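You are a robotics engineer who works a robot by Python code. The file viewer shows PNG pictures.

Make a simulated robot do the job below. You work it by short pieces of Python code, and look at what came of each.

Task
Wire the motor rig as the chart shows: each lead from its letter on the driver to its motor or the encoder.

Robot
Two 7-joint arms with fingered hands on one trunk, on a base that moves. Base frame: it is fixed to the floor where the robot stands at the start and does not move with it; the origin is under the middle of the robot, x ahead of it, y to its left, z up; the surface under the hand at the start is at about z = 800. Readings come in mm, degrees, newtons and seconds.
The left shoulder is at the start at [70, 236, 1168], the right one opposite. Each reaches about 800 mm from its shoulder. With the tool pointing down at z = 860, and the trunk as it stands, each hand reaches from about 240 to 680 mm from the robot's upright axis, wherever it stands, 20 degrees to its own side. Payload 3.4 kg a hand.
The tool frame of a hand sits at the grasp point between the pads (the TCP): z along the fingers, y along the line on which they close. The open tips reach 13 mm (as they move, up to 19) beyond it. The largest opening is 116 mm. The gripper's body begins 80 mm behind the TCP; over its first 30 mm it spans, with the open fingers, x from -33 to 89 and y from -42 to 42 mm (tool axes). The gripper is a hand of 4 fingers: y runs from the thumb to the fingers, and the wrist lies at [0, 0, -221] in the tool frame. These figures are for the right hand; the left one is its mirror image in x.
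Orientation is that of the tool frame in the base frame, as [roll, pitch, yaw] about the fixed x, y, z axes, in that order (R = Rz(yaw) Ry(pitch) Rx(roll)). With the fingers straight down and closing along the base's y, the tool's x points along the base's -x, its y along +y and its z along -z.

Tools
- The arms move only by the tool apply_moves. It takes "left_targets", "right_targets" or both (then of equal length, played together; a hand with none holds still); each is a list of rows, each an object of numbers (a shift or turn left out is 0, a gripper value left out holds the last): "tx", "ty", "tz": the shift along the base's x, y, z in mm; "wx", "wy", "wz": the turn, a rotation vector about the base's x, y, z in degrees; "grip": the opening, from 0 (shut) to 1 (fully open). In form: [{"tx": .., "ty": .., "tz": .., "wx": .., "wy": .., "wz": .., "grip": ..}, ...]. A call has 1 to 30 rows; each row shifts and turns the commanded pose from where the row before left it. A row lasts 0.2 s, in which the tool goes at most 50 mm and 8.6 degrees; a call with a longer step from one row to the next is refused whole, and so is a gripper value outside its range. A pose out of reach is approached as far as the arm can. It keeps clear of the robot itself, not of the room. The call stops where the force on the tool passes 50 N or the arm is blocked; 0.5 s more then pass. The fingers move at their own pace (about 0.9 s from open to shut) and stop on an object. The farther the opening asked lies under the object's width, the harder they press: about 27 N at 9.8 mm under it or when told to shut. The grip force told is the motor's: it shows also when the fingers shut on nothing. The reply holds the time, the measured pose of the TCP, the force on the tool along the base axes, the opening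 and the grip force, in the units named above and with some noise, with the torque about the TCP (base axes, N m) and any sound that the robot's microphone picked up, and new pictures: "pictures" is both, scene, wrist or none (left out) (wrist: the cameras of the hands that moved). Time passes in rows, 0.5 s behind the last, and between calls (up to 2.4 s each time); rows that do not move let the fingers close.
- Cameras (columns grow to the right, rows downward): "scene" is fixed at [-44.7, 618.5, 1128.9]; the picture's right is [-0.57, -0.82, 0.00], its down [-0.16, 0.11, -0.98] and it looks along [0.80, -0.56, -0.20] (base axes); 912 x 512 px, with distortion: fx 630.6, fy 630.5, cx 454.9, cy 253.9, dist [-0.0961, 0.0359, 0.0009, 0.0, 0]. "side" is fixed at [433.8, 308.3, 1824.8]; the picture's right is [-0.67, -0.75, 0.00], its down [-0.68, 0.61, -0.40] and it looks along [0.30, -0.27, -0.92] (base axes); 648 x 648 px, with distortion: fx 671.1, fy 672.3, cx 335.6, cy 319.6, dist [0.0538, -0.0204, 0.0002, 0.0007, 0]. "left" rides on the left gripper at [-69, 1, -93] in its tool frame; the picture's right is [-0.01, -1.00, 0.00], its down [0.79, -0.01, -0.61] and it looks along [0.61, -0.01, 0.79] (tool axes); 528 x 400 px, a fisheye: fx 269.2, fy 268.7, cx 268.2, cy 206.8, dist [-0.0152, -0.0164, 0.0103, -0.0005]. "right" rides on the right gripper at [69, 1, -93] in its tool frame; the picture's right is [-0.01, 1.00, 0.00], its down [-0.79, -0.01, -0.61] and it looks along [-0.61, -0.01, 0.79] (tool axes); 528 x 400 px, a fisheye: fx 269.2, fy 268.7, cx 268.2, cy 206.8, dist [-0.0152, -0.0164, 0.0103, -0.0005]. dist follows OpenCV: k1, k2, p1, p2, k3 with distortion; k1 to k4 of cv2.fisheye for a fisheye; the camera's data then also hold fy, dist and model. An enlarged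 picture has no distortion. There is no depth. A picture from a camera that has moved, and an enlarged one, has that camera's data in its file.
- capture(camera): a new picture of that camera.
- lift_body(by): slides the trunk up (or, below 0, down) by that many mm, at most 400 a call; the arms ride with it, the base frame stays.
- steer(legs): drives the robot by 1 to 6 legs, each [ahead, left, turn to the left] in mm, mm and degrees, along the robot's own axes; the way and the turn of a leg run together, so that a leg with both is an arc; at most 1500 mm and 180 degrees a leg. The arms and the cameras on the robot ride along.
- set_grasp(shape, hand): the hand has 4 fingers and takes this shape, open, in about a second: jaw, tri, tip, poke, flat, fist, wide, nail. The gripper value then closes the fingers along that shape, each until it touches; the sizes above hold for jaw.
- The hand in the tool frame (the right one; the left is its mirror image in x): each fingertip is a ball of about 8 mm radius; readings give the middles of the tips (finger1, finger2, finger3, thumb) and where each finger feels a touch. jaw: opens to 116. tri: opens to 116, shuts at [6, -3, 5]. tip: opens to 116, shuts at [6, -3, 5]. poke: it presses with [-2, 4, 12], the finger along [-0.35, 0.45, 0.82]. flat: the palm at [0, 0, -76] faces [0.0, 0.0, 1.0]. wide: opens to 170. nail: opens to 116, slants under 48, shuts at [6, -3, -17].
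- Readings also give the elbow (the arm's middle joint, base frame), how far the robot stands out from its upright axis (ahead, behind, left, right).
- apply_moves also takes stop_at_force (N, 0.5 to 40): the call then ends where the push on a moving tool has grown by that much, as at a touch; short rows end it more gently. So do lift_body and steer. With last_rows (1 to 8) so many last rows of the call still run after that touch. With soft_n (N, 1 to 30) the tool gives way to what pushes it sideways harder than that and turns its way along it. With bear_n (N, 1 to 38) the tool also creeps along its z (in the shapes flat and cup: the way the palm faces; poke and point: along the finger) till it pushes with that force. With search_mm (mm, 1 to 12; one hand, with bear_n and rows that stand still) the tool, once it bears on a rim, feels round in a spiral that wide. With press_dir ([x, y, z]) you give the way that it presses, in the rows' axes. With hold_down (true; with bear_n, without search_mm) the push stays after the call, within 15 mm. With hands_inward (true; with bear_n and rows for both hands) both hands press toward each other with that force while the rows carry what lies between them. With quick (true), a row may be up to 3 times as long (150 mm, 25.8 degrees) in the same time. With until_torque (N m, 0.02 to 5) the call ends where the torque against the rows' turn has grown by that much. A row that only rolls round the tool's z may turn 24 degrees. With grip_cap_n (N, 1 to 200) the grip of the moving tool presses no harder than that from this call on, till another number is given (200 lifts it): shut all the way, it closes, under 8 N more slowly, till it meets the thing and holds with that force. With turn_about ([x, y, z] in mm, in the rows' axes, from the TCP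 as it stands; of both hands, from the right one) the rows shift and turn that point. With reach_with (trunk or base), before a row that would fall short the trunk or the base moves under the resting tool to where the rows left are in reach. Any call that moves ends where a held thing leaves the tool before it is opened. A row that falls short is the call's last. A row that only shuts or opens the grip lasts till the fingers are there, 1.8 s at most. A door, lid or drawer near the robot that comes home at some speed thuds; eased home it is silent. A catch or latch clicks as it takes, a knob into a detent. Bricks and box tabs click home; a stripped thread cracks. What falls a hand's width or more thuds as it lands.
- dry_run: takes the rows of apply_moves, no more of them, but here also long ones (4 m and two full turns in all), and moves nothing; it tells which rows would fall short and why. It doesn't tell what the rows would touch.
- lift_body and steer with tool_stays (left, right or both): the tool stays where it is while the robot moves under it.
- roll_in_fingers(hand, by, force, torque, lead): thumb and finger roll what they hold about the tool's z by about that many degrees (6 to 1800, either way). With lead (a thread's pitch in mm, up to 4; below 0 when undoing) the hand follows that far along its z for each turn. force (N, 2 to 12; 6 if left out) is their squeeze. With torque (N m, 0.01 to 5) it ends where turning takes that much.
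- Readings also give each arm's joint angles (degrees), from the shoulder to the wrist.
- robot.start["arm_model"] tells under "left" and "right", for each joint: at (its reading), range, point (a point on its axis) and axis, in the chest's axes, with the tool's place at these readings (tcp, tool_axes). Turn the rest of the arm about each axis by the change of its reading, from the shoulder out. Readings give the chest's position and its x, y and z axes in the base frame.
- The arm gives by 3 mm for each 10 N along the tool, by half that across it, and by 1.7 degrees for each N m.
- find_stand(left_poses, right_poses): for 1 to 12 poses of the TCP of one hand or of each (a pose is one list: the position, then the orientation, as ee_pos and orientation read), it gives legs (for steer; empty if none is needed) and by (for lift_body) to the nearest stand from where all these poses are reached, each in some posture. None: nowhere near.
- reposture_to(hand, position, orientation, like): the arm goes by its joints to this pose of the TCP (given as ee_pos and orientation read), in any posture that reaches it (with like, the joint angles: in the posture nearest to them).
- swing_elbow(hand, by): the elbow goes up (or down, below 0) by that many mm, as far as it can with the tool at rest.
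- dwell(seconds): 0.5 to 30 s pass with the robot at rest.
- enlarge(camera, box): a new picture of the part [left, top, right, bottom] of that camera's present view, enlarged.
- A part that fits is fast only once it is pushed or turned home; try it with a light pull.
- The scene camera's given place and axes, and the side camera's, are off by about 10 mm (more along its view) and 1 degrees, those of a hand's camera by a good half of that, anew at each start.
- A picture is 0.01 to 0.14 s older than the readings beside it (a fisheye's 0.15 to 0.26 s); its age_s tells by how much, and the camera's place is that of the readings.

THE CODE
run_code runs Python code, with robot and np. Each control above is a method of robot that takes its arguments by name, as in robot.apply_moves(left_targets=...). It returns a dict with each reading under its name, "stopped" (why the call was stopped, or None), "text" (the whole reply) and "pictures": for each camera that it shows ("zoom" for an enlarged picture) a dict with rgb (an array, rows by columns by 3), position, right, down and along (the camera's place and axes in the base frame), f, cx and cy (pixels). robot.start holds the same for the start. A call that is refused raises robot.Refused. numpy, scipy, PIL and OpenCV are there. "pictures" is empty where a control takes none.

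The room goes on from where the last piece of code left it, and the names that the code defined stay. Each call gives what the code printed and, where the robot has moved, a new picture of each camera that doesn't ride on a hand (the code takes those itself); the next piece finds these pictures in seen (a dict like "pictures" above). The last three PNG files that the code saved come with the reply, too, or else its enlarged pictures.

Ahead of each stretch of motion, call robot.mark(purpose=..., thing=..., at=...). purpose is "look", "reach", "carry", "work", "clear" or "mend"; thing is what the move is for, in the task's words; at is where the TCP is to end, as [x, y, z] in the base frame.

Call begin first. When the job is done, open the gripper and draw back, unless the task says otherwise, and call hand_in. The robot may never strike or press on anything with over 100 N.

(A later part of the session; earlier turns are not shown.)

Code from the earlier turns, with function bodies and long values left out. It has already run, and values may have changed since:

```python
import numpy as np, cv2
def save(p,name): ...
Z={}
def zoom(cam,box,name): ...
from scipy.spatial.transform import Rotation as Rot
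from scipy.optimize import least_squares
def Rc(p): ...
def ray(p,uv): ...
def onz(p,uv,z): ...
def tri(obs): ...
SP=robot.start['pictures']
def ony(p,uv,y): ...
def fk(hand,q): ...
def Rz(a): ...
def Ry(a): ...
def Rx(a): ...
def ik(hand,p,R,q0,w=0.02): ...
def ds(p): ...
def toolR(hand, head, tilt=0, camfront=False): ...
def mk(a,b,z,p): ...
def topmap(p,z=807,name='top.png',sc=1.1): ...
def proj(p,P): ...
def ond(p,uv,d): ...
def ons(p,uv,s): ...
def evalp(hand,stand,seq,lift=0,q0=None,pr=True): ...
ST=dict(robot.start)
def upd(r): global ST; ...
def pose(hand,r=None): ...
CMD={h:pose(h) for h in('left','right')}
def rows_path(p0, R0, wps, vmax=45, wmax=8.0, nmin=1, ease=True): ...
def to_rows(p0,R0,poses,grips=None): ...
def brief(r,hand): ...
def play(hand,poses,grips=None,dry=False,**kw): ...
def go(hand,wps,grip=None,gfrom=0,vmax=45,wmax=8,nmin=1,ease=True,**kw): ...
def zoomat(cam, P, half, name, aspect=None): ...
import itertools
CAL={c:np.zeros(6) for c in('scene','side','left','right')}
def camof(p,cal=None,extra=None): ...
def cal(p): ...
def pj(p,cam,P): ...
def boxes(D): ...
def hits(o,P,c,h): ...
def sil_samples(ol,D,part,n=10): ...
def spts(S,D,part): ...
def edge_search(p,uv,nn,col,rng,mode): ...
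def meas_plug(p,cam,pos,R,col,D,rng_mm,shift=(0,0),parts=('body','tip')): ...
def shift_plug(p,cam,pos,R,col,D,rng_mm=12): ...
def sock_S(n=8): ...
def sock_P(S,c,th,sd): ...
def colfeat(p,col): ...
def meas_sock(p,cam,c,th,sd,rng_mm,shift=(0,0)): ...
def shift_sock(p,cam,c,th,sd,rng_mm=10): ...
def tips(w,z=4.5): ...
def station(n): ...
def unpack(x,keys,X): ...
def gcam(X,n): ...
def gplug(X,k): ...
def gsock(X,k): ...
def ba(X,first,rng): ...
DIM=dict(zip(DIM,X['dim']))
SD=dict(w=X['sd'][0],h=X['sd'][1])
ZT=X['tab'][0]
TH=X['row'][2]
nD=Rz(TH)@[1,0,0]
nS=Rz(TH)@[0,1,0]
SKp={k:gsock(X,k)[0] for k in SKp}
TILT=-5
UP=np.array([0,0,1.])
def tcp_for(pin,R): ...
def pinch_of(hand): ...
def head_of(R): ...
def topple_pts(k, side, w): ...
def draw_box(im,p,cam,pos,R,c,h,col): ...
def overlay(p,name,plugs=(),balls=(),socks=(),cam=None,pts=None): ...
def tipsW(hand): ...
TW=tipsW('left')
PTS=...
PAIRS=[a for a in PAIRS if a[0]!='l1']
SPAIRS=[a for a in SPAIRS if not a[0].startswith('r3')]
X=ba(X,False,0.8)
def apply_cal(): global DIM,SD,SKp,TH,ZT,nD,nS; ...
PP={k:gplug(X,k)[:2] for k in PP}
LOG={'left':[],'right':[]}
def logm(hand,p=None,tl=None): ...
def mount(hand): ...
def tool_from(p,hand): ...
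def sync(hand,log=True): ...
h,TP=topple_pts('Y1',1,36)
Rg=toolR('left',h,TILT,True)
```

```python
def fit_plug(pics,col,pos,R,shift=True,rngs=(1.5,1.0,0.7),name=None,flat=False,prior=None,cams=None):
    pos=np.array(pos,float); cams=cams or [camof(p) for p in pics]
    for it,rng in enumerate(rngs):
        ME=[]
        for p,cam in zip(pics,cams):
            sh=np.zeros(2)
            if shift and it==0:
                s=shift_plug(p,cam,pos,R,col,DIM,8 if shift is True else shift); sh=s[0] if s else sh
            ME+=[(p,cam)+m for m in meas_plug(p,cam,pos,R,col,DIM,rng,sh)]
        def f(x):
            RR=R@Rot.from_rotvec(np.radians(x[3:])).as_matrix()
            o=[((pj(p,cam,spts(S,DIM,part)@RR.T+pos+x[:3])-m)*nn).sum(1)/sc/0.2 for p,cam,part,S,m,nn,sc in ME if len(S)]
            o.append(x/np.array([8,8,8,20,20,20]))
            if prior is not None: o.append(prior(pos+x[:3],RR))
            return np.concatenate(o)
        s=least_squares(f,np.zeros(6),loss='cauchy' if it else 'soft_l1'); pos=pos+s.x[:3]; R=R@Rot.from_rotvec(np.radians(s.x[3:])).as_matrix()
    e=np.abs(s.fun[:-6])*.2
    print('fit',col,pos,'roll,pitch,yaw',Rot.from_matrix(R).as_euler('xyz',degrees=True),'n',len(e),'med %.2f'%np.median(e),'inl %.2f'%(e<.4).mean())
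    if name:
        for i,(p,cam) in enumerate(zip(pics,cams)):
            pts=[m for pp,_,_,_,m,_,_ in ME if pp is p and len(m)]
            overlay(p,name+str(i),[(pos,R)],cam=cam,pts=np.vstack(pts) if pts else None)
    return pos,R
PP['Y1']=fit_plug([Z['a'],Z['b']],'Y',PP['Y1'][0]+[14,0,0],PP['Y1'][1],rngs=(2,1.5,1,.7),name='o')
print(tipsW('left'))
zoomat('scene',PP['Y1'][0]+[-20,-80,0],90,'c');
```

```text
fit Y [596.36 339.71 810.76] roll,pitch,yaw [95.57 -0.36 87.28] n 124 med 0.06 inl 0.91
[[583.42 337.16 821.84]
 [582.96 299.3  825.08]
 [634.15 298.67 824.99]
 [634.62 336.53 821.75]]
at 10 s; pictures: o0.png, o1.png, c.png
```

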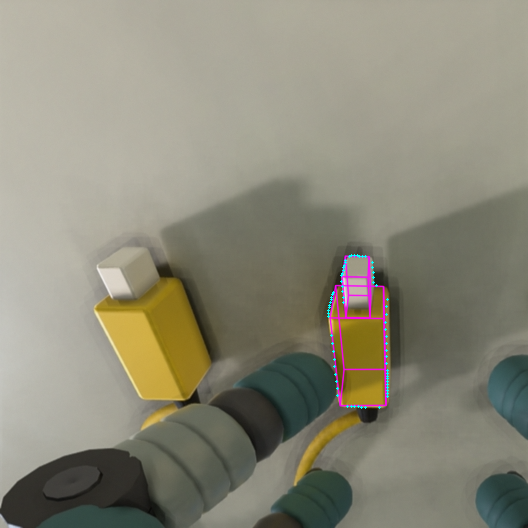

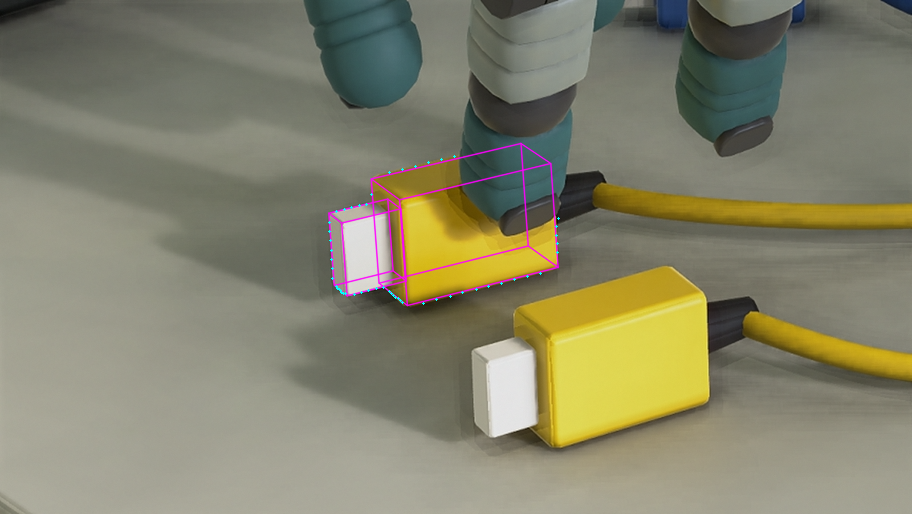

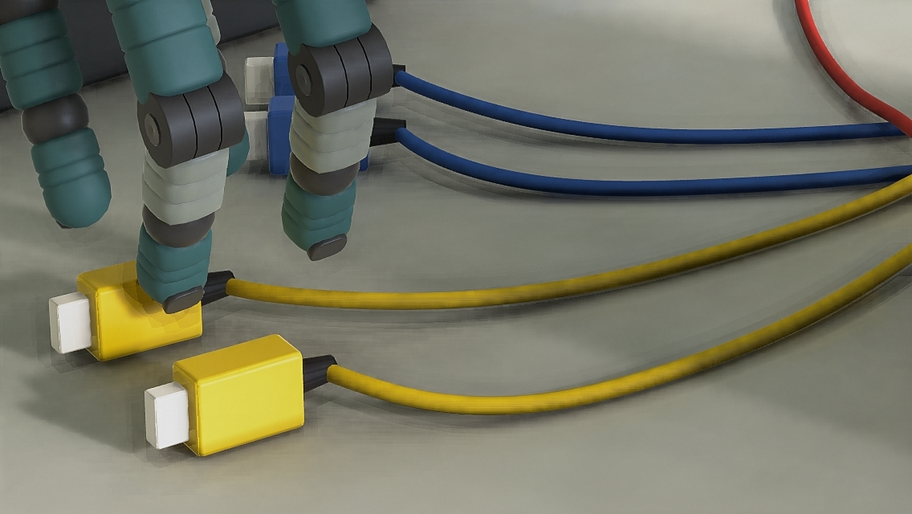

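```python
def roll_path(g0,thmax,rc=1.3,n=200):
    # pure rolling of the ball on the top; frame: origin under the middle of the upright plug, u to its right
    a2,b2=6.5-rc,9-rc; out=[]; g=np.radians(g0); a=0.; piv=np.array([a2,rc]); dth=np.radians(thmax)/n
    for i in range(n+1):
        th=i*dth; ex=np.array([np.cos(th),-np.sin(th)]); ez=np.array([np.sin(th),np.cos(th)])
        pv=piv+[rc*th,0]; nrm=np.sin(g)*ex+np.cos(g)*ez
        cc=pv+2*b2*ez-a*ex
        out.append(dict(th=np.degrees(th),c=cc+(8+rc)*nrm,con=cc+rc*nrm,mid=pv+b2*ez-a2*ex,ex=ex,ez=ez,a=a,pv=pv,nrm=nrm))
        if g>0: g=max(0,g-dth/(1+rc/8))
        else: a+=8*dth
    return out
def sd_box(q,s,rc=1.3):
    l=np.array([(q-s['mid'])@s['ex'],(q-s['mid'])@s['ez']]); d=np.abs(l)-[6.5-rc,9-rc]
    v=np.maximum(d,0)*np.sign(l); n=np.linalg.norm(v); nn=(v[0]*s['ex']+v[1]*s['ez'])/n
    return n-rc,nn
for g0 in(5,15,25):
  for rho in(15,20):
    P=roll_path(g0,66); ax=np.array([np.cos(np.radians(rho)),np.sin(np.radians(rho))]); print('g0',g0,'rho',rho)
    for s in P[::34]+[P[-1]]:
        for L in np.arange(60,15,-.1):
            q=s['c']-L*ax; d,nn=sd_box(q,s)
            if d<8: break
        cl=q-nn*8; ln=(s['con']-cl)/np.linalg.norm(s['con']-cl)
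        print('  th %.0f c'%s['th'],s['c'],'a %.1f'%s['a'],'chord w %.1f'%(L-16),'left z %.1f'%q[1],'fric L %.0f R %.0f'%(np.degrees(np.arccos(-nn@ln)),np.degrees(np.arccos(min(1,s['nrm']@ln)))))
save(Z['l2_A'],'a.png')
```

```text
g0 5 rho 15
  th 0 c [ 6.01 25.96] a 0.0 chord w 4.2 left z 20.7 fric L 30 R 81
  th 11 c [ 9.54 25.67] a 0.7 chord w 5.1 left z 20.2 fric L 7 R 83
  th 22 c [13.01 25.01] a 2.3 chord w 5.9 left z 19.3 fric L 30 R 60
  th 34 c [16.43 24.  ] a 3.9 chord w 7.9 left z 17.8 fric L 52 R 38
  th 45 c [19.79 22.64] a 5.4 chord w 12.4 left z 15.3 fric L 69 R 21
  th 56 c [23.07 20.89] a 7.0 chord w 16.4 left z 12.5 fric L 36 R 14
  th 66 c [25.85 19.01] a 8.4 chord w 17.8 left z 10.3 fric L 13 R 8
g0 5 rho 20
  th 0 c [ 6.01 25.96] a 0.0 chord w 5.6 left z 18.6 fric L 17 R 80
  th 11 c [ 9.54 25.67] a 0.7 chord w 6.1 left z 18.1 fric L 18 R 72
  th 22 c [13.01 25.01] a 2.3 chord w 7.5 left z 17.0 fric L 40 R 50
  th 34 c [16.43 24.  ] a 3.9 chord w 10.7 left z 14.9 fric L 60 R 30
  th 45 c [19.79 22.64] a 5.4 chord w 15.5 left z 11.9 fric L 46 R 19
  th 56 c [23.07 20.89] a 7.0 chord w 17.7 left z 9.4 fric L 18 R 13
  th 66 c [25.85 19.01] a 8.4 chord w 18.0 left z 7.4 fric L 4 R 7
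g0 15 rho 15
  th 0 c [ 7.61 25.68] a 0.0 chord w 6.2 left z 19.9 fric L 25 R 71
  th 11 c [11.1  25.32] a 0.0 chord w 6.9 left z 19.4 fric L 10 R 74
  th 22 c [14.5  24.39] a 0.7 chord w 7.9 left z 18.2 fric L 31 R 59
  th 34 c [17.77 23.11] a 2.3 chord w 10.4 left z 16.3 fric L 51 R 39
  th 45 c [20.94 21.5 ] a 3.8 chord w 15.1 left z 13.5 fric L 52 R 25
  th 56 c [23.97 19.55] a 5.4 chord w 17.7 left z 10.8 fric L 21 R 18
  th 66 c [26.51 17.53] a 6.8 chord w 18.2 left z 8.7 fric L 1 R 12
g0 15 rho 20
  th 0 c [ 7.61 25.68] a 0.0 chord w 7.4 left z 17.7 fric L 11 R 70
  th 11 c [11.1  25.32] a 0.0 chord w 8.0 left z 17.1 fric L 21 R 64
  th 22 c [14.5  24.39] a 0.7 chord w 9.7 left z 15.6 fric L 40 R 50
  th 34 c [17.77 23.11] a 2.3 chord w 13.4 left z 13.1 fric L 59 R 31
  th 45 c [20.94 21.5 ] a 3.8 chord w 17.2 left z 10.1 fric L 31 R 24
  th 56 c [23.97 19.55] a 5.4 chord w 18.4 left z 7.8 fric L 4 R 17
  th 66 c [26.51 17.53] a 6.8 chord w 18.0 left z 5.9 fric L 8 R 8
g0 25 rho 15
  th 0 c [ 9.13 25.13] a 0.0 chord w 8.1 left z 18.9 fric L 18 R 61
  th 11 c [12.61 24.72] a 0.0 chord w 8.7 left z 18.3 fric L 15 R 60
  th 22 c [15.97 23.73] a 0.0 chord w 9.9 left z 17.0 fric L 33 R 51
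  th 34 c [19.16 22.19] a 0.6 chord w 12.9 left z 14.7 fric L 51 R 39
  th 45 c [22.11 20.33] a 2.2 chord w 17.1 left z 11.8 fric L 36 R 29
  th 56 c [24.89 18.17] a 3.7 chord w 18.6 left z 9.2 fric L 7 R 22
  th 66 c [27.18 16.02] a 5.1 chord w 18.4 left z 7.1 fric L 16 R 16
g0 25 rho 20
  th 0 c [ 9.13 25.13] a 0.0 chord w 9.1 left z 16.5 fric L 6 R 59
  th 11 c [12.61 24.72] a 0.0 chord w 9.9 left z 15.9 fric L 25 R 49
  th 22 c [15.97 23.73] a 0.0 chord w 11.9 left z 14.2 fric L 43 R 42
  th 34 c [19.16 22.19] a 0.6 chord w 16.1 left z 11.2 fric L 50 R 33
  th 45 c [22.11 20.33] a 2.2 chord w 18.6 left z 8.5 fric L 17 R 27
  th 56 c [24.89 18.17] a 3.7 chord w 18.8 left z 6.3 fric L 10 R 21
  th 66 c [27.18 16.02] a 5.1 chord w 18.0 left z 4.4 fric L 8 R 8
at 10 s; pictures: a.png
```

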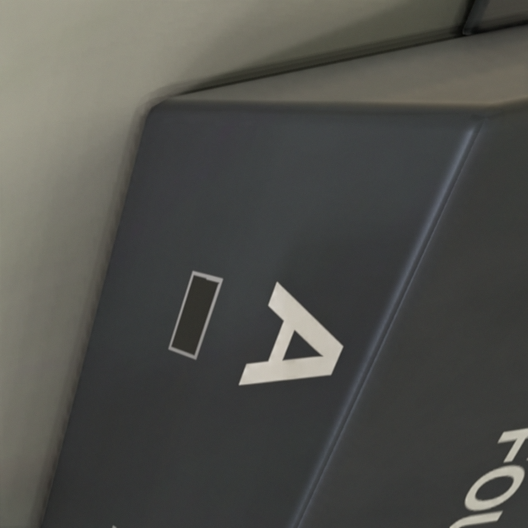

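```python
RHO=17; WG=22
def gR(hand,h,rho=RHO,side=1): return Rz(h)@Rx(-side*rho)@toolR(hand,0,TILT,hand=='left')
def roll_poses(hand,pos,h,side=1,w=WG,rho=RHO,g0=15,thmax=58,back=4):
    f=Rz(h)@[1,0,0]; u=-side*(Rz(h)@[0,1,0]); R=gR(hand,h,rho,side)
    o=np.array([pos[0],pos[1],ZT])-f*back; ax=u*np.cos(np.radians(rho))+UP*np.sin(np.radians(rho))
    P=roll_path(g0,thmax); out=[]
    for s in P:
        c=o+u*s['c'][0]+UP*s['c'][1]; n=(s['con']-s['pv']); n=n/np.linalg.norm(n)
        out.append((tcp_for(c-ax*(w/2+8),R),u*n[0]+UP*n[1]))
    return R,out
pos=PP['Y1'][0]+[-.75,0,0]; h=head_of(PP['Y1'][1])
Rg,RP=roll_poses('left',pos,h)
robot.mark(purpose='mend',thing='yellow lead',at=list(map(float,RP[0][0])))
r=go('left',[(RP[0][0]+UP*4,Rg)],grip=WG/116,vmax=10,wmax=5)
sync('left'); print(r['left_fingertips'])
zoomat('left',PP['Y1'][0],110,'a');zoomat('scene',PP['Y1'][0],60,'b');
PP['Y1']=fit_plug([Z['a'],Z['b']],'Y',pos,Rz(h)@Rx(90))
def tipsW(hand):
    p,R=CMD[hand]; return tips(ST[hand+'_width'])@R.T+p
overlay(Z['a'],'oa',[PP['Y1']],tipsW('left'));overlay(Z['b'],'ob',[PP['Y1']],tipsW('left')); print(tipsW('left'))
```

```text
t 11.5 stopped None | left [580.3, 317.2, 830.8] [-162.8, -4.8, -94.2] F [-0.1, 0.1, -0.2] M [0.0, 0.03, 0.01] w 22.1 gf 0.0
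   > left joints allow a turn about the tool's z of: [230.0, -120.0]
sync left pos [580.32 318.12 831.4 ] off from plan [-1.88  0.34 -0.54] [-0.03 -0.04  0.03]
[[-18.1, 19.1, 5.1], [19.8, 19.2, 4.6], [18.7, -19.1, 4.8], [-19.0, -19.2, 5.3]]
fit Y [595.58 341.09 811.87] roll,pitch,yaw [90.19 -0.13 88.16] n 123 med 0.08 inl 0.85
[[564.79 337.4  819.94]
 [562.05 299.64 823.13]
 [598.43 297.93 834.29]
 [601.18 335.7  831.11]]
at 11 s; pictures: scene, side, b.png, oa.png, ob.png
```

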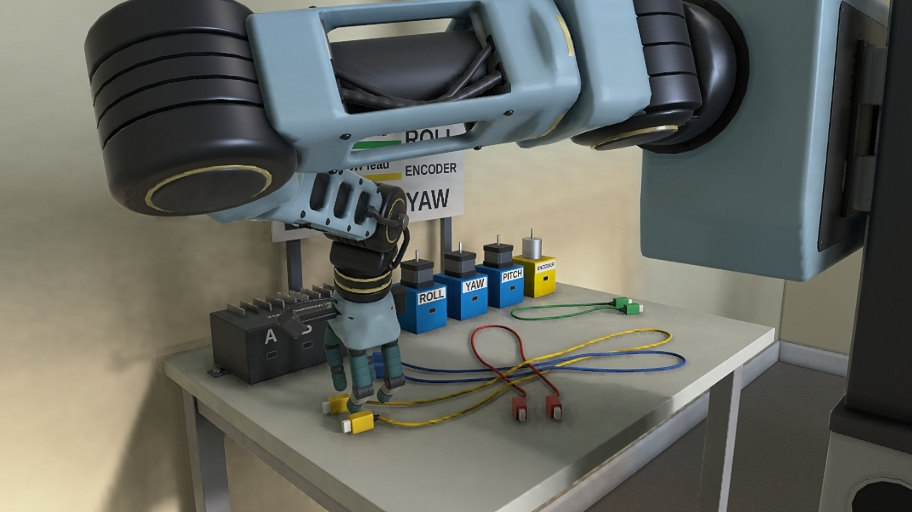

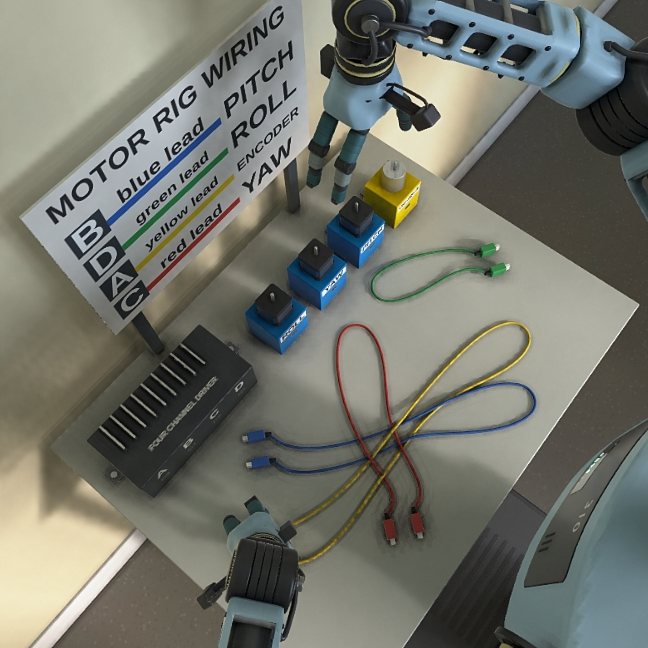

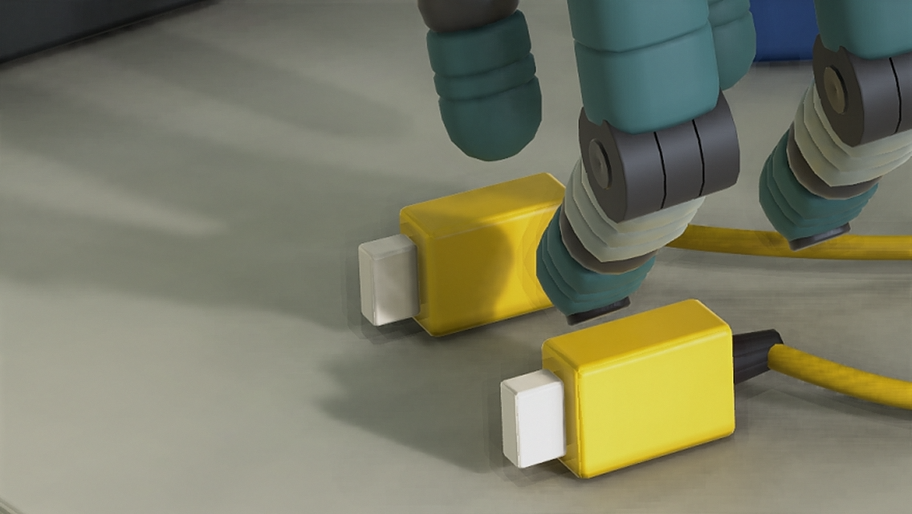

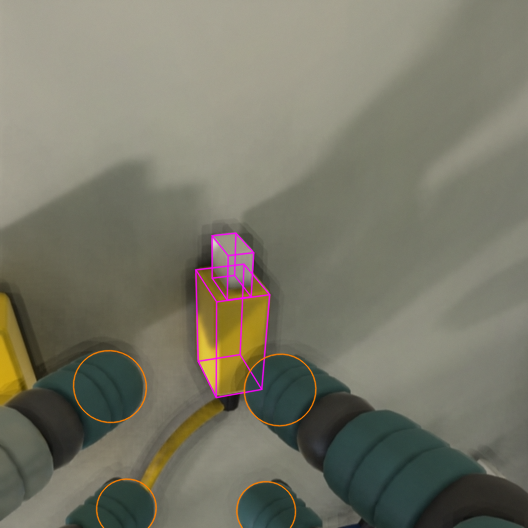

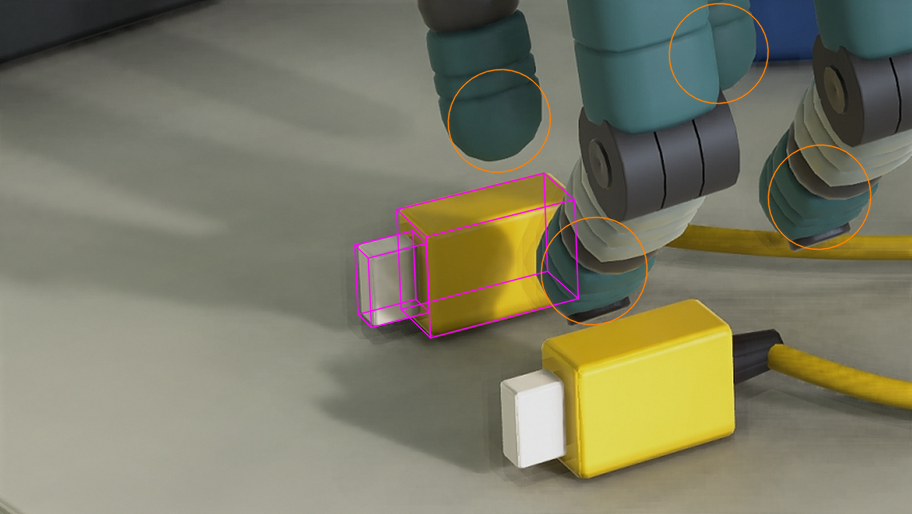

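```python
pos=PP['Y1'][0]; h=head_of(PP['Y1'][1])
_,RP=roll_poses('left',pos,h)
robot.mark(purpose='work',thing='yellow lead',at=list(map(float,RP[-1][0])))
p0=RP[0][0]; ps=[(p0+UP*z,Rg) for z in (2.5,1.6,.8,0,-.8,-1.6,-2.4,-3.2)]
r=play('left',ps,stop_at_force=2.0); print(p0); print(r['text'])
sync('left')
zoomat('left',PP['Y1'][0],110,'a');zoomat('scene',PP['Y1'][0],60,'b');
fit_plug([Z['a'],Z['b']],'Y',*PP['Y1']);print(tipsW('left'))
```

```text
t 13.3 stopped None | left [583.3, 318.8, 826.1] [-162.8, -4.7, -94.1] F [1.3, -0.5, 1.3] M [0.02, -0.01, 0.04] w 22.0 gf 0.1
   > left_touch: [-, -, -, [-19.4, -16.6, 10.7]]
   > left joints allow a turn about the tool's z of: [230.0, -120.0]
[582.5  318.97 827.94]
clock: 13.3
left_ee_pos: [583.3, 318.8, 826.1]
left_orientation: [-162.8, -4.7, -94.1]
left_force: [1.3, -0.5, 1.3]
left_moment: [0.02, -0.01, 0.04]
left_width: 22.0
left_grip_force: 0.1
left_shape: tip
left_fingertips: [[-18.1, 19.1, 5.1], [19.8, 19.2, 4.6], [18.7, -19.1, 4.8], [-19.0, -19.2, 5.3]]
left_touch: [-, -, -, [-19.4, -16.6, 10.7]]
left_joint angles: [74.4, 74.3, -100.9, 130.3, -121.3, 58.3, 50.6]
left_elbow: [308.0, 544.5, 1135.0]
right_ee_pos: [794.2, -50.4, 1159.5]
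right_orientation: [-179.9, -0.1, -170.1]
right_force: [-0.5, -0.2, 0.3]
right_moment: [-0.01, -0.02, 0.01]
right_width: 115.9
right_grip_force: 0.0
right_shape: jaw
right_fingertips: [[19.0, 65.2, 4.9], [-19.8, 65.9, 4.9], [-18.9, -65.4, 5.3], [18.9, -66.6, 4.8]]
right_joint angles: [111.5, 27.0, -84.2, 64.2, -78.7, 112.1, 130.4]
right_elbow: [588.9, -246.3, 1264.1]
left joints allow a turn about the tool's z of: [230.0, -120.0]
trunk travel left (down, up): [-675.0, 265.0]
robot x, y, heading: [228.4, 27.7, 9.9]
stands out: [592.0, 263.0, 558.0, 402.0]
chest position: [233.0, 30.0, 1166.9]
chest axes: [[0.9852, 0.1716, -0.0027], [-0.1716, 0.9852, -0.0005], [0.0025, 0.001, 1.0]]
sync left pos [583.14 317.51 823.93] off from plan [ 0.63 -1.46 -0.81] [ 0.08 -0.08  0.07]
fit Y [595.62 340.44 811.79] roll,pitch,yaw [89.22 -0.66 88.92] n 118 med 0.06 inl 0.93
[[567.65 336.8  812.51]
 [564.93 299.02 815.62]
 [601.22 297.33 826.78]
 [603.94 335.1  823.66]]
at 13 s; pictures: scene, side, a.png, b.png
```

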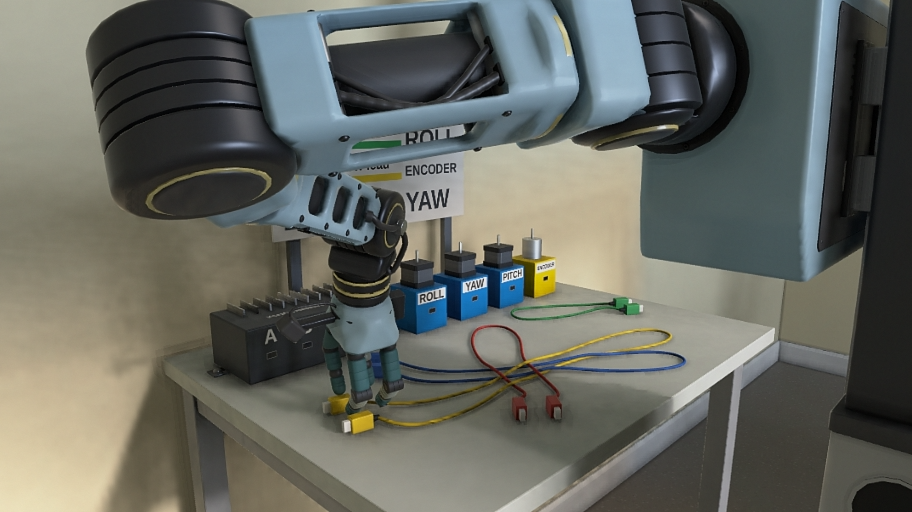

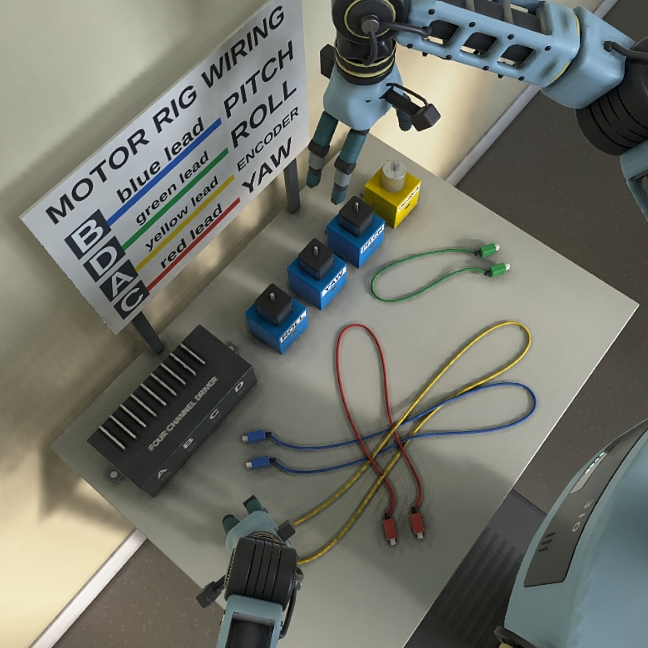

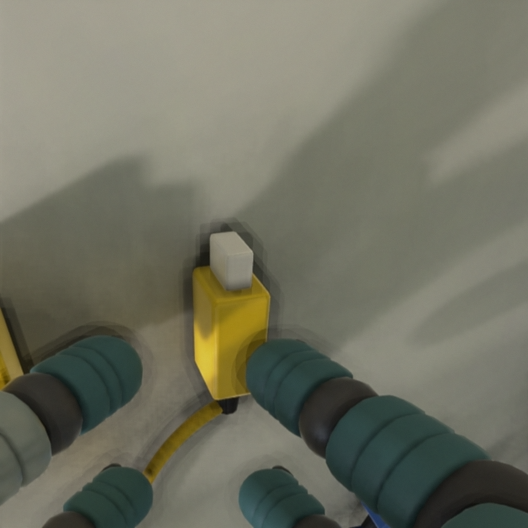

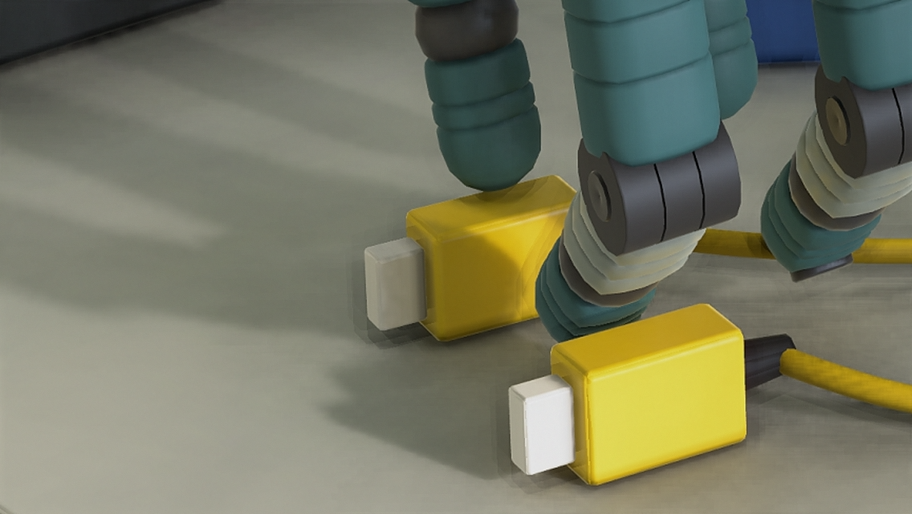

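```python
pc,Rc_=CMD['left']; RP0=RP
def arc(i): return pc+(RP0[i][0]-RP0[0][0])-RP0[i][1]*1.0
ps=[(arc(i),Rc_) for i in (15,45,75,105,135,165)]
r=play('left',ps); print(r['left_fingertips'])
zoomat('left',PP['Y1'][0]+[8,0,0],110,'a');zoomat('scene',PP['Y1'][0]+[8,0,0],60,'b');
print(CMD['left'][0],tool_from(logm('left'),'left')[0])
```

```text
t 15.0 stopped None | left [597.0, 317.9, 820.5] [-162.8, -4.6, -94.2] F [-1.0, -0.3, 2.6] M [0.05, 0.06, 0.02] w 21.9 gf 0.0
   > left_touch: [[-22.4, 19.7, 14.0], -, -, [-19.4, -11.9, 8.2]]
   > left joints allow a turn about the tool's z of: [230.0, -120.0]
[[-18.8, 17.6, 5.5], [19.8, 19.2, 4.6], [18.7, -19.1, 4.8], [-19.0, -19.2, 5.3]]
[596.74 317.07 818.41] [596.45 317.85 819.8 ]
at 15 s; pictures: scene, side, a.png, b.png
```

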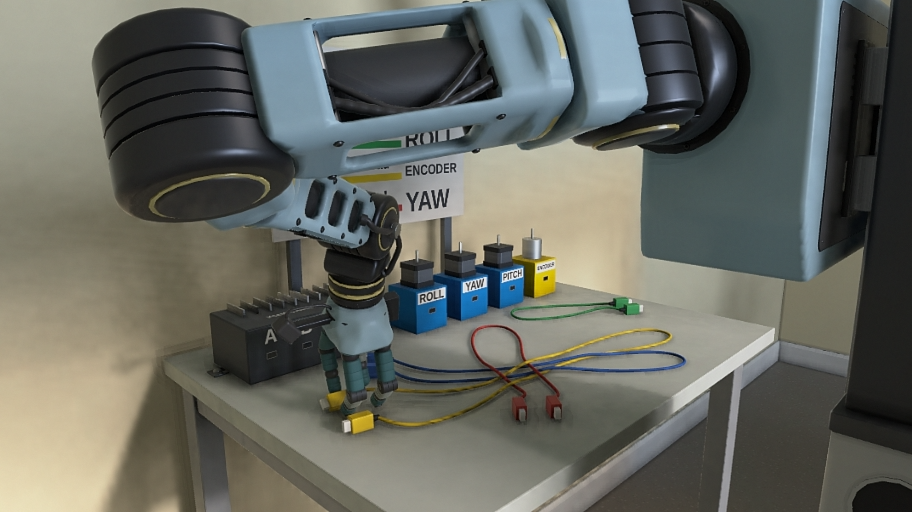

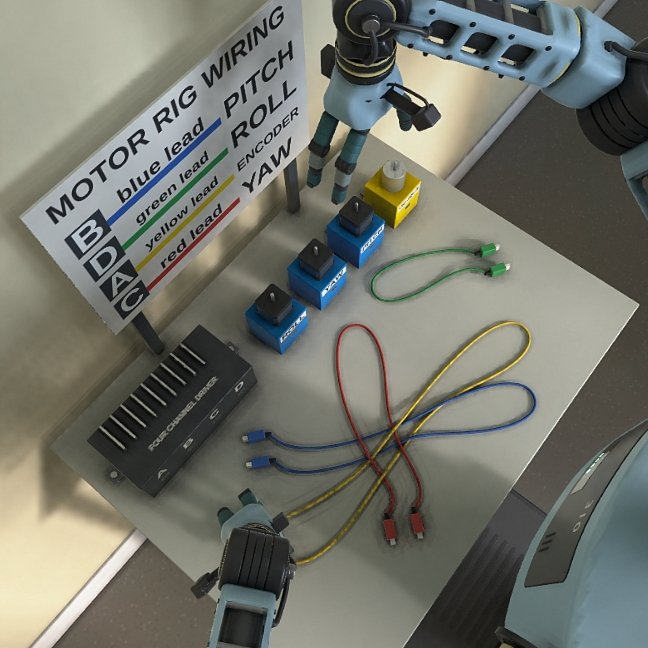

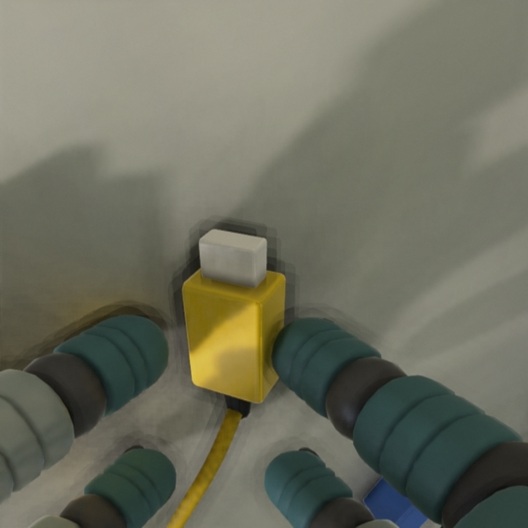

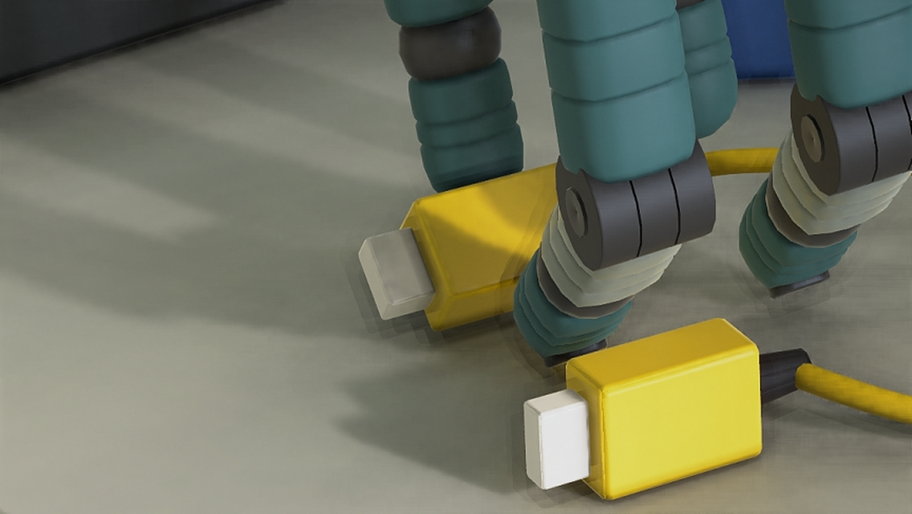

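```python
pos,R=fit_plug([Z['a'],Z['b']],'Y',PP['Y1'][0]+[9,0,1],Rz(h)@Rx(90+52),rngs=(2.5,1.5,1,.7),name='o')
tp,tR=tool_from(Z['a'],'left')
print('in tool',tR.T@(pos-tp),Rot.from_matrix(tR.T@R).as_euler('xyz',degrees=True)); print(tR.T@R)
```

```text
fit Y [602.86 339.82 813.19] roll,pitch,yaw [138.8   -0.46  89.57] n 114 med 0.07 inl 0.97
in tool [-22.83  -3.19   5.98] [-24.28   5.99 177.95]
[[-0.99  0.01 -0.11]
 [ 0.04 -0.91 -0.41]
 [-0.1  -0.41  0.91]]
at 15 s; pictures: o0.png, o1.png
```

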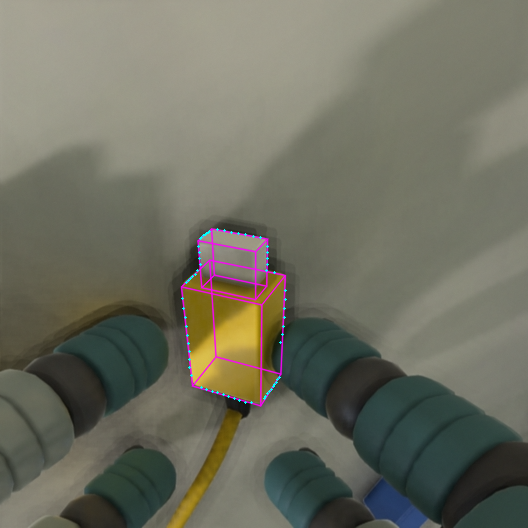

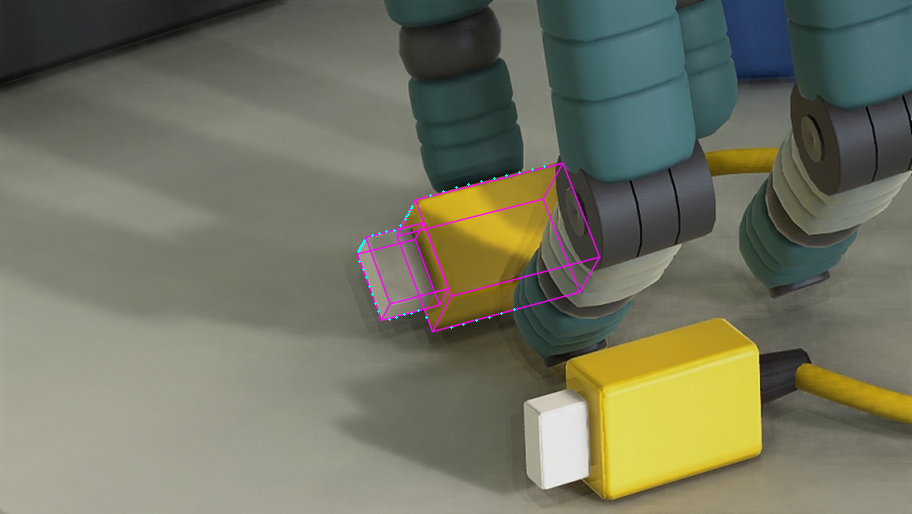

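```python
pc,Rc_=CMD['left']; f=Rz(h)@[1,0,0]; u=-(Rz(h)@[0,1,0]); ax=u*np.cos(np.radians(RHO))+UP*np.sin(np.radians(RHO))
r=play('left',[(pc+ax*1.2,Rc_),(pc+ax*1.2,Rc_)],[9/116,9/116],grip_cap_n=3); print(r['left_fingertips'])
zoomat('left',PP['Y1'][0]+[8,0,0],110,'a');zoomat('scene',PP['Y1'][0]+[8,0,0],60,'b');
pos,R=fit_plug([Z['a'],Z['b']],'Y',pos,R,rngs=(2.5,1.5,1,.7))
```

```text
t 16.0 stopped None | left [597.0, 317.7, 819.7] [-162.8, -4.7, -94.2] F [0.8, 0.8, -0.4] M [-0.01, 0.0, -0.01] w 17.5 gf 2.9
   > left_touch: [[-18.4, 8.1, 6.1], -, -, [-17.8, -10.0, 5.5]]
   > left joints allow a turn about the tool's z of: [230.0, -120.0]
[[-19.5, 15.9, 4.1], [19.0, 11.7, 2.7], [19.1, -11.9, 2.3], [-18.3, -16.3, 3.8]]
fit Y [603.08 338.92 813.14] roll,pitch,yaw [145.17   0.25  90.2 ] n 103 med 0.06 inl 0.88
at 16 s; pictures: scene, side, a.png, b.png
```

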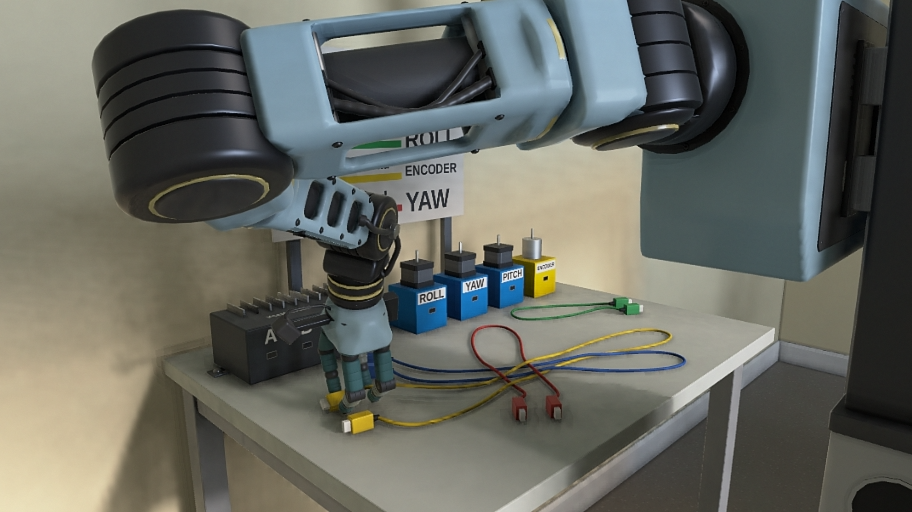

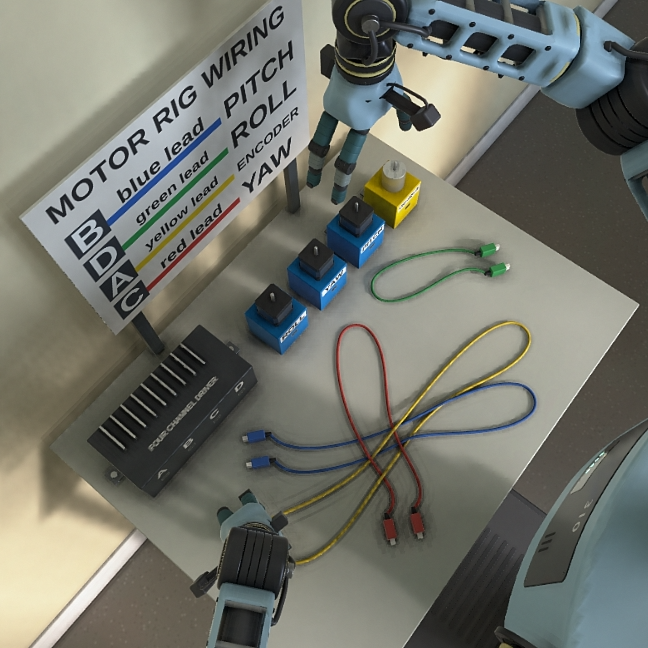

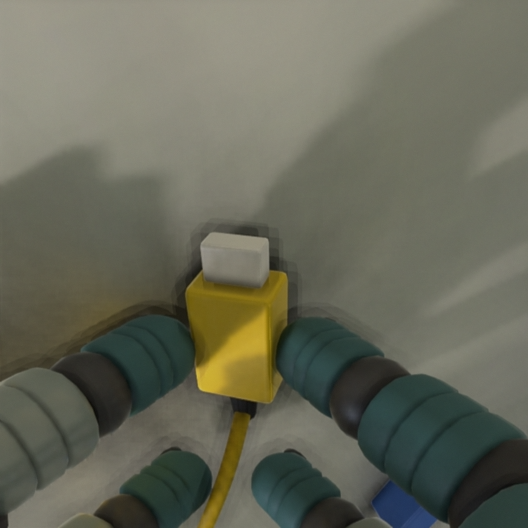

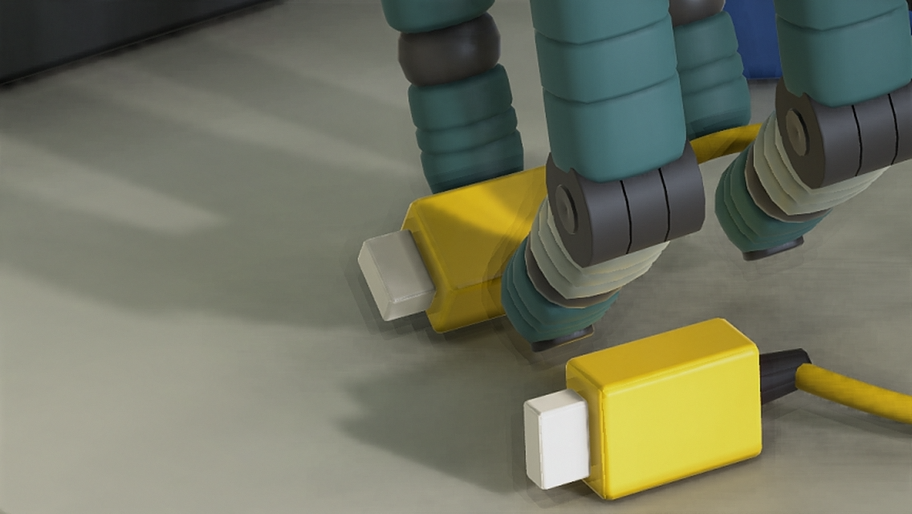

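```python
def about(p,R,c,rv):
    Q=Rot.from_rotvec(np.radians(rv)).as_matrix(); return c+Q@(p-c),Q@R
def in_tool(pic,hand,pos,R):
    tp,tR=tool_from(pic,hand); a=tR.T@(pos-tp); M=tR.T@R
    print('in tool',a,Rot.from_matrix(M).as_euler('xyz',degrees=True)); return a,M
in_tool(Z['a'],'left',pos,R)
pc,Rc_=CMD['left']; cl=pc+Rc_@[-19,16,4]
ps=[about(pc,Rc_,cl,f*a) for a in (4,9,13,15)]
r=play('left',ps); print(r['left_fingertips'])
zoomat('left',PP['Y1'][0]+[8,0,0],110,'a');zoomat('scene',PP['Y1'][0]+[8,0,0],60,'b');
pos,R=fit_plug([Z['a'],Z['b']],'Y',pos+[0,0,-3],R@Rx(20),rngs=(2.5,1.5,1,.7)); in_tool(Z['a'],'left',pos,R);
```

```text
in tool [-22.35  -1.76   5.79] [-18.01   5.54 177.17]
t 18.1 stopped None | left [600.0, 319.4, 816.2] [-177.6, -5.1, -92.9] F [0.4, -0.2, 1.1] M [0.04, -0.01, 0.01] w 15.8 gf 3.3
   > left_touch: [[-18.8, 8.4, 2.8], -, -, [-17.9, -10.6, 5.7]]
   > left joints allow a turn about the tool's z of: [210.0, -130.0]
[[-19.2, 14.3, 3.9], [18.2, 10.4, 3.1], [19.2, -9.7, 3.1], [-18.3, -16.3, 3.8]]
fit Y [602.96 339.55 810.04] roll,pitch,yaw [171.17   1.37  88.4 ] n 115 med 0.07 inl 0.95
in tool [-21.62  -0.73   5.16] [ -6.37   3.77 178.89]
at 18 s; pictures: scene, side, a.png, b.png
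```

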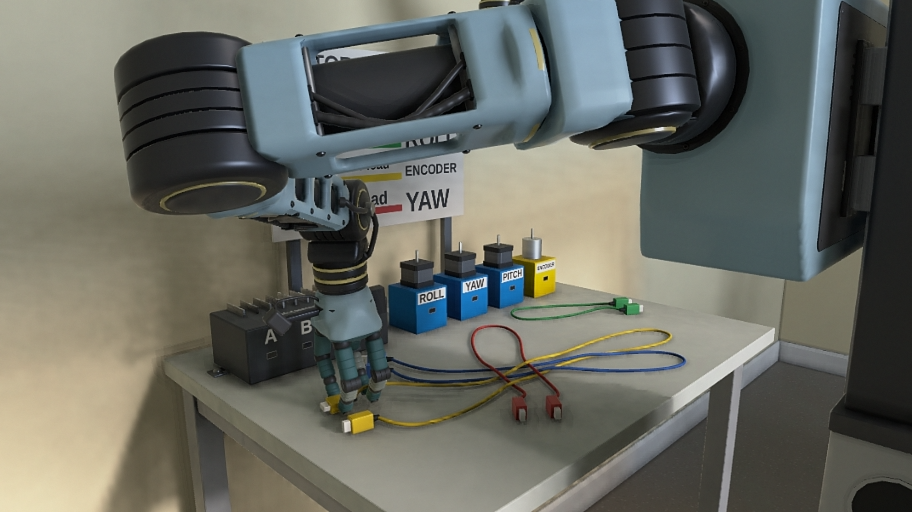

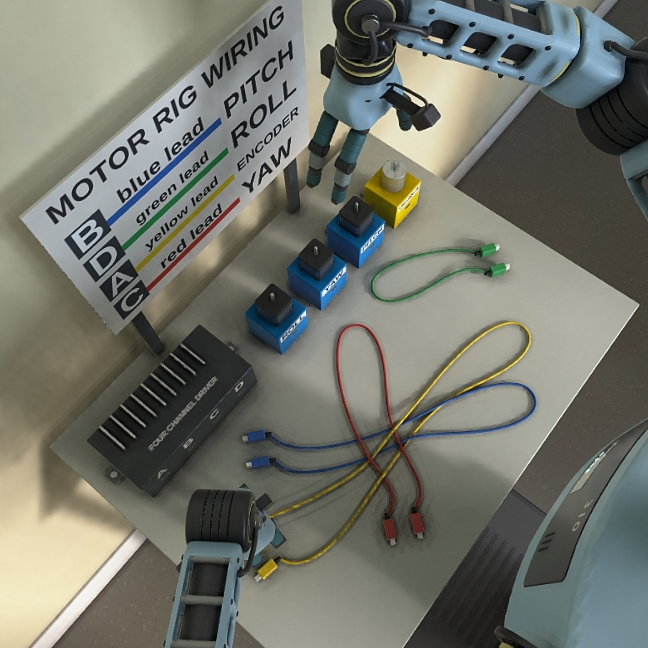

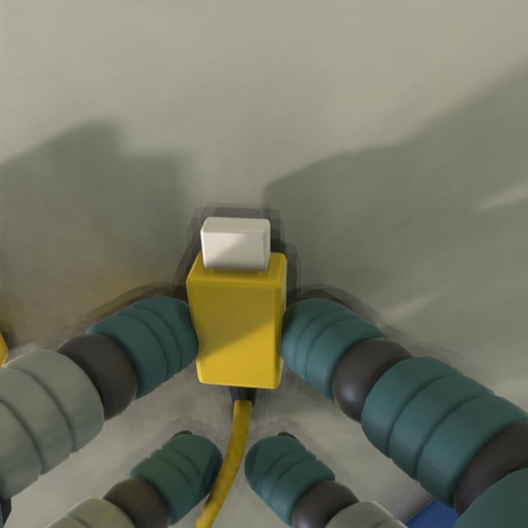

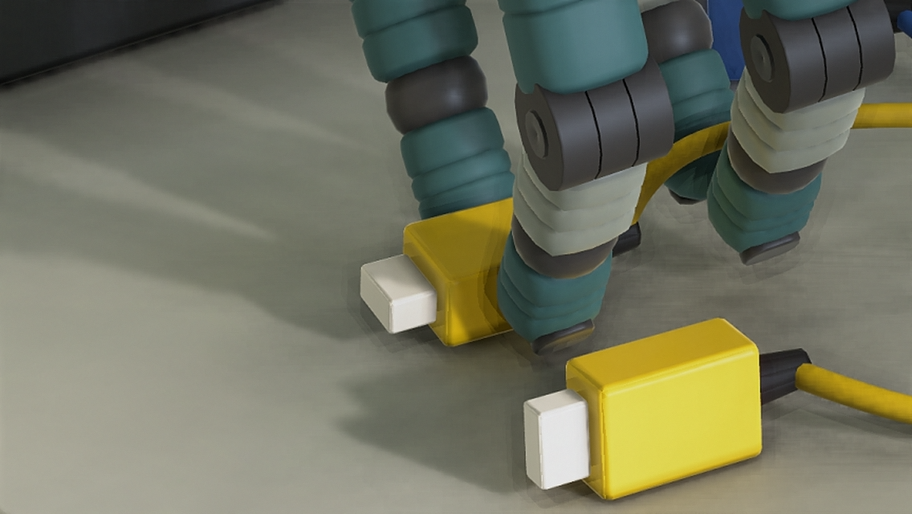

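```python
HELD={}
HELD['left']=in_tool(Z['a'],'left',pos,R)
def sock_pose(k,gap): return SKp[k]-nD*(13+gap),Rz(TH)@Rx(180)
def tool_for(hand,pos,R):
    a,M=HELD[hand]; tR=R@M.T; return pos-tR@a,tR
pt,Rt=tool_for('left',*sock_pose('A',16))
pc,Rc_=CMD['left']
robot.mark(purpose='carry',thing='yellow lead',at=list(map(float,tool_for('left',*sock_pose('A',0))[0])))
def slerp(Ra,Rb,t): return Rot.from_rotvec(t*Rot.from_matrix(Rb@Ra.T).as_rotvec()).as_matrix()@Ra
ps=[(pc,Rc_),(pc+UP*3,Rc_)]+rows_path(pc+UP*3,Rc_,[(pc+UP*26+(pt-pc)*[.1,.1,0],slerp(Rc_,Rt,.12)),(pt-nD*18+UP*4,slerp(Rc_,Rt,.9)),(pt,Rt)],vmax=20,wmax=8)
print(len(ps))
r=play('left',ps,[8/116]*len(ps),grip_cap_n=20); print(r['left_fingertips'])
logm('left')
pos,R=sock_pose('A',16)
zoomat('left',pos+nD*15,130,'a');zoomat('scene',pos+nD*15,45,'b');
```

```text
in tool [-21.62  -0.73   5.16] [ -6.37   3.77 178.89]
13
t 21.4 stopped None | left [685.4, 365.5, 844.1] [174.0, -3.9, -170.8] F [0.5, -0.3, -0.7] M [-0.03, 0.0, -0.01] w 13.8 gf 15.9
   > left_touch: [[-19.3, 8.0, 4.1], -, -, [-17.1, -10.2, 4.3]]
   > left joints allow a turn about the tool's z of: [120.0, -220.0]
[[-19.5, 13.3, 4.8], [19.4, 4.8, 1.3], [18.7, -4.8, 0.3], [-19.0, -14.4, 3.6]]
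at 21 s; pictures: scene, side, a.png, b.png
```

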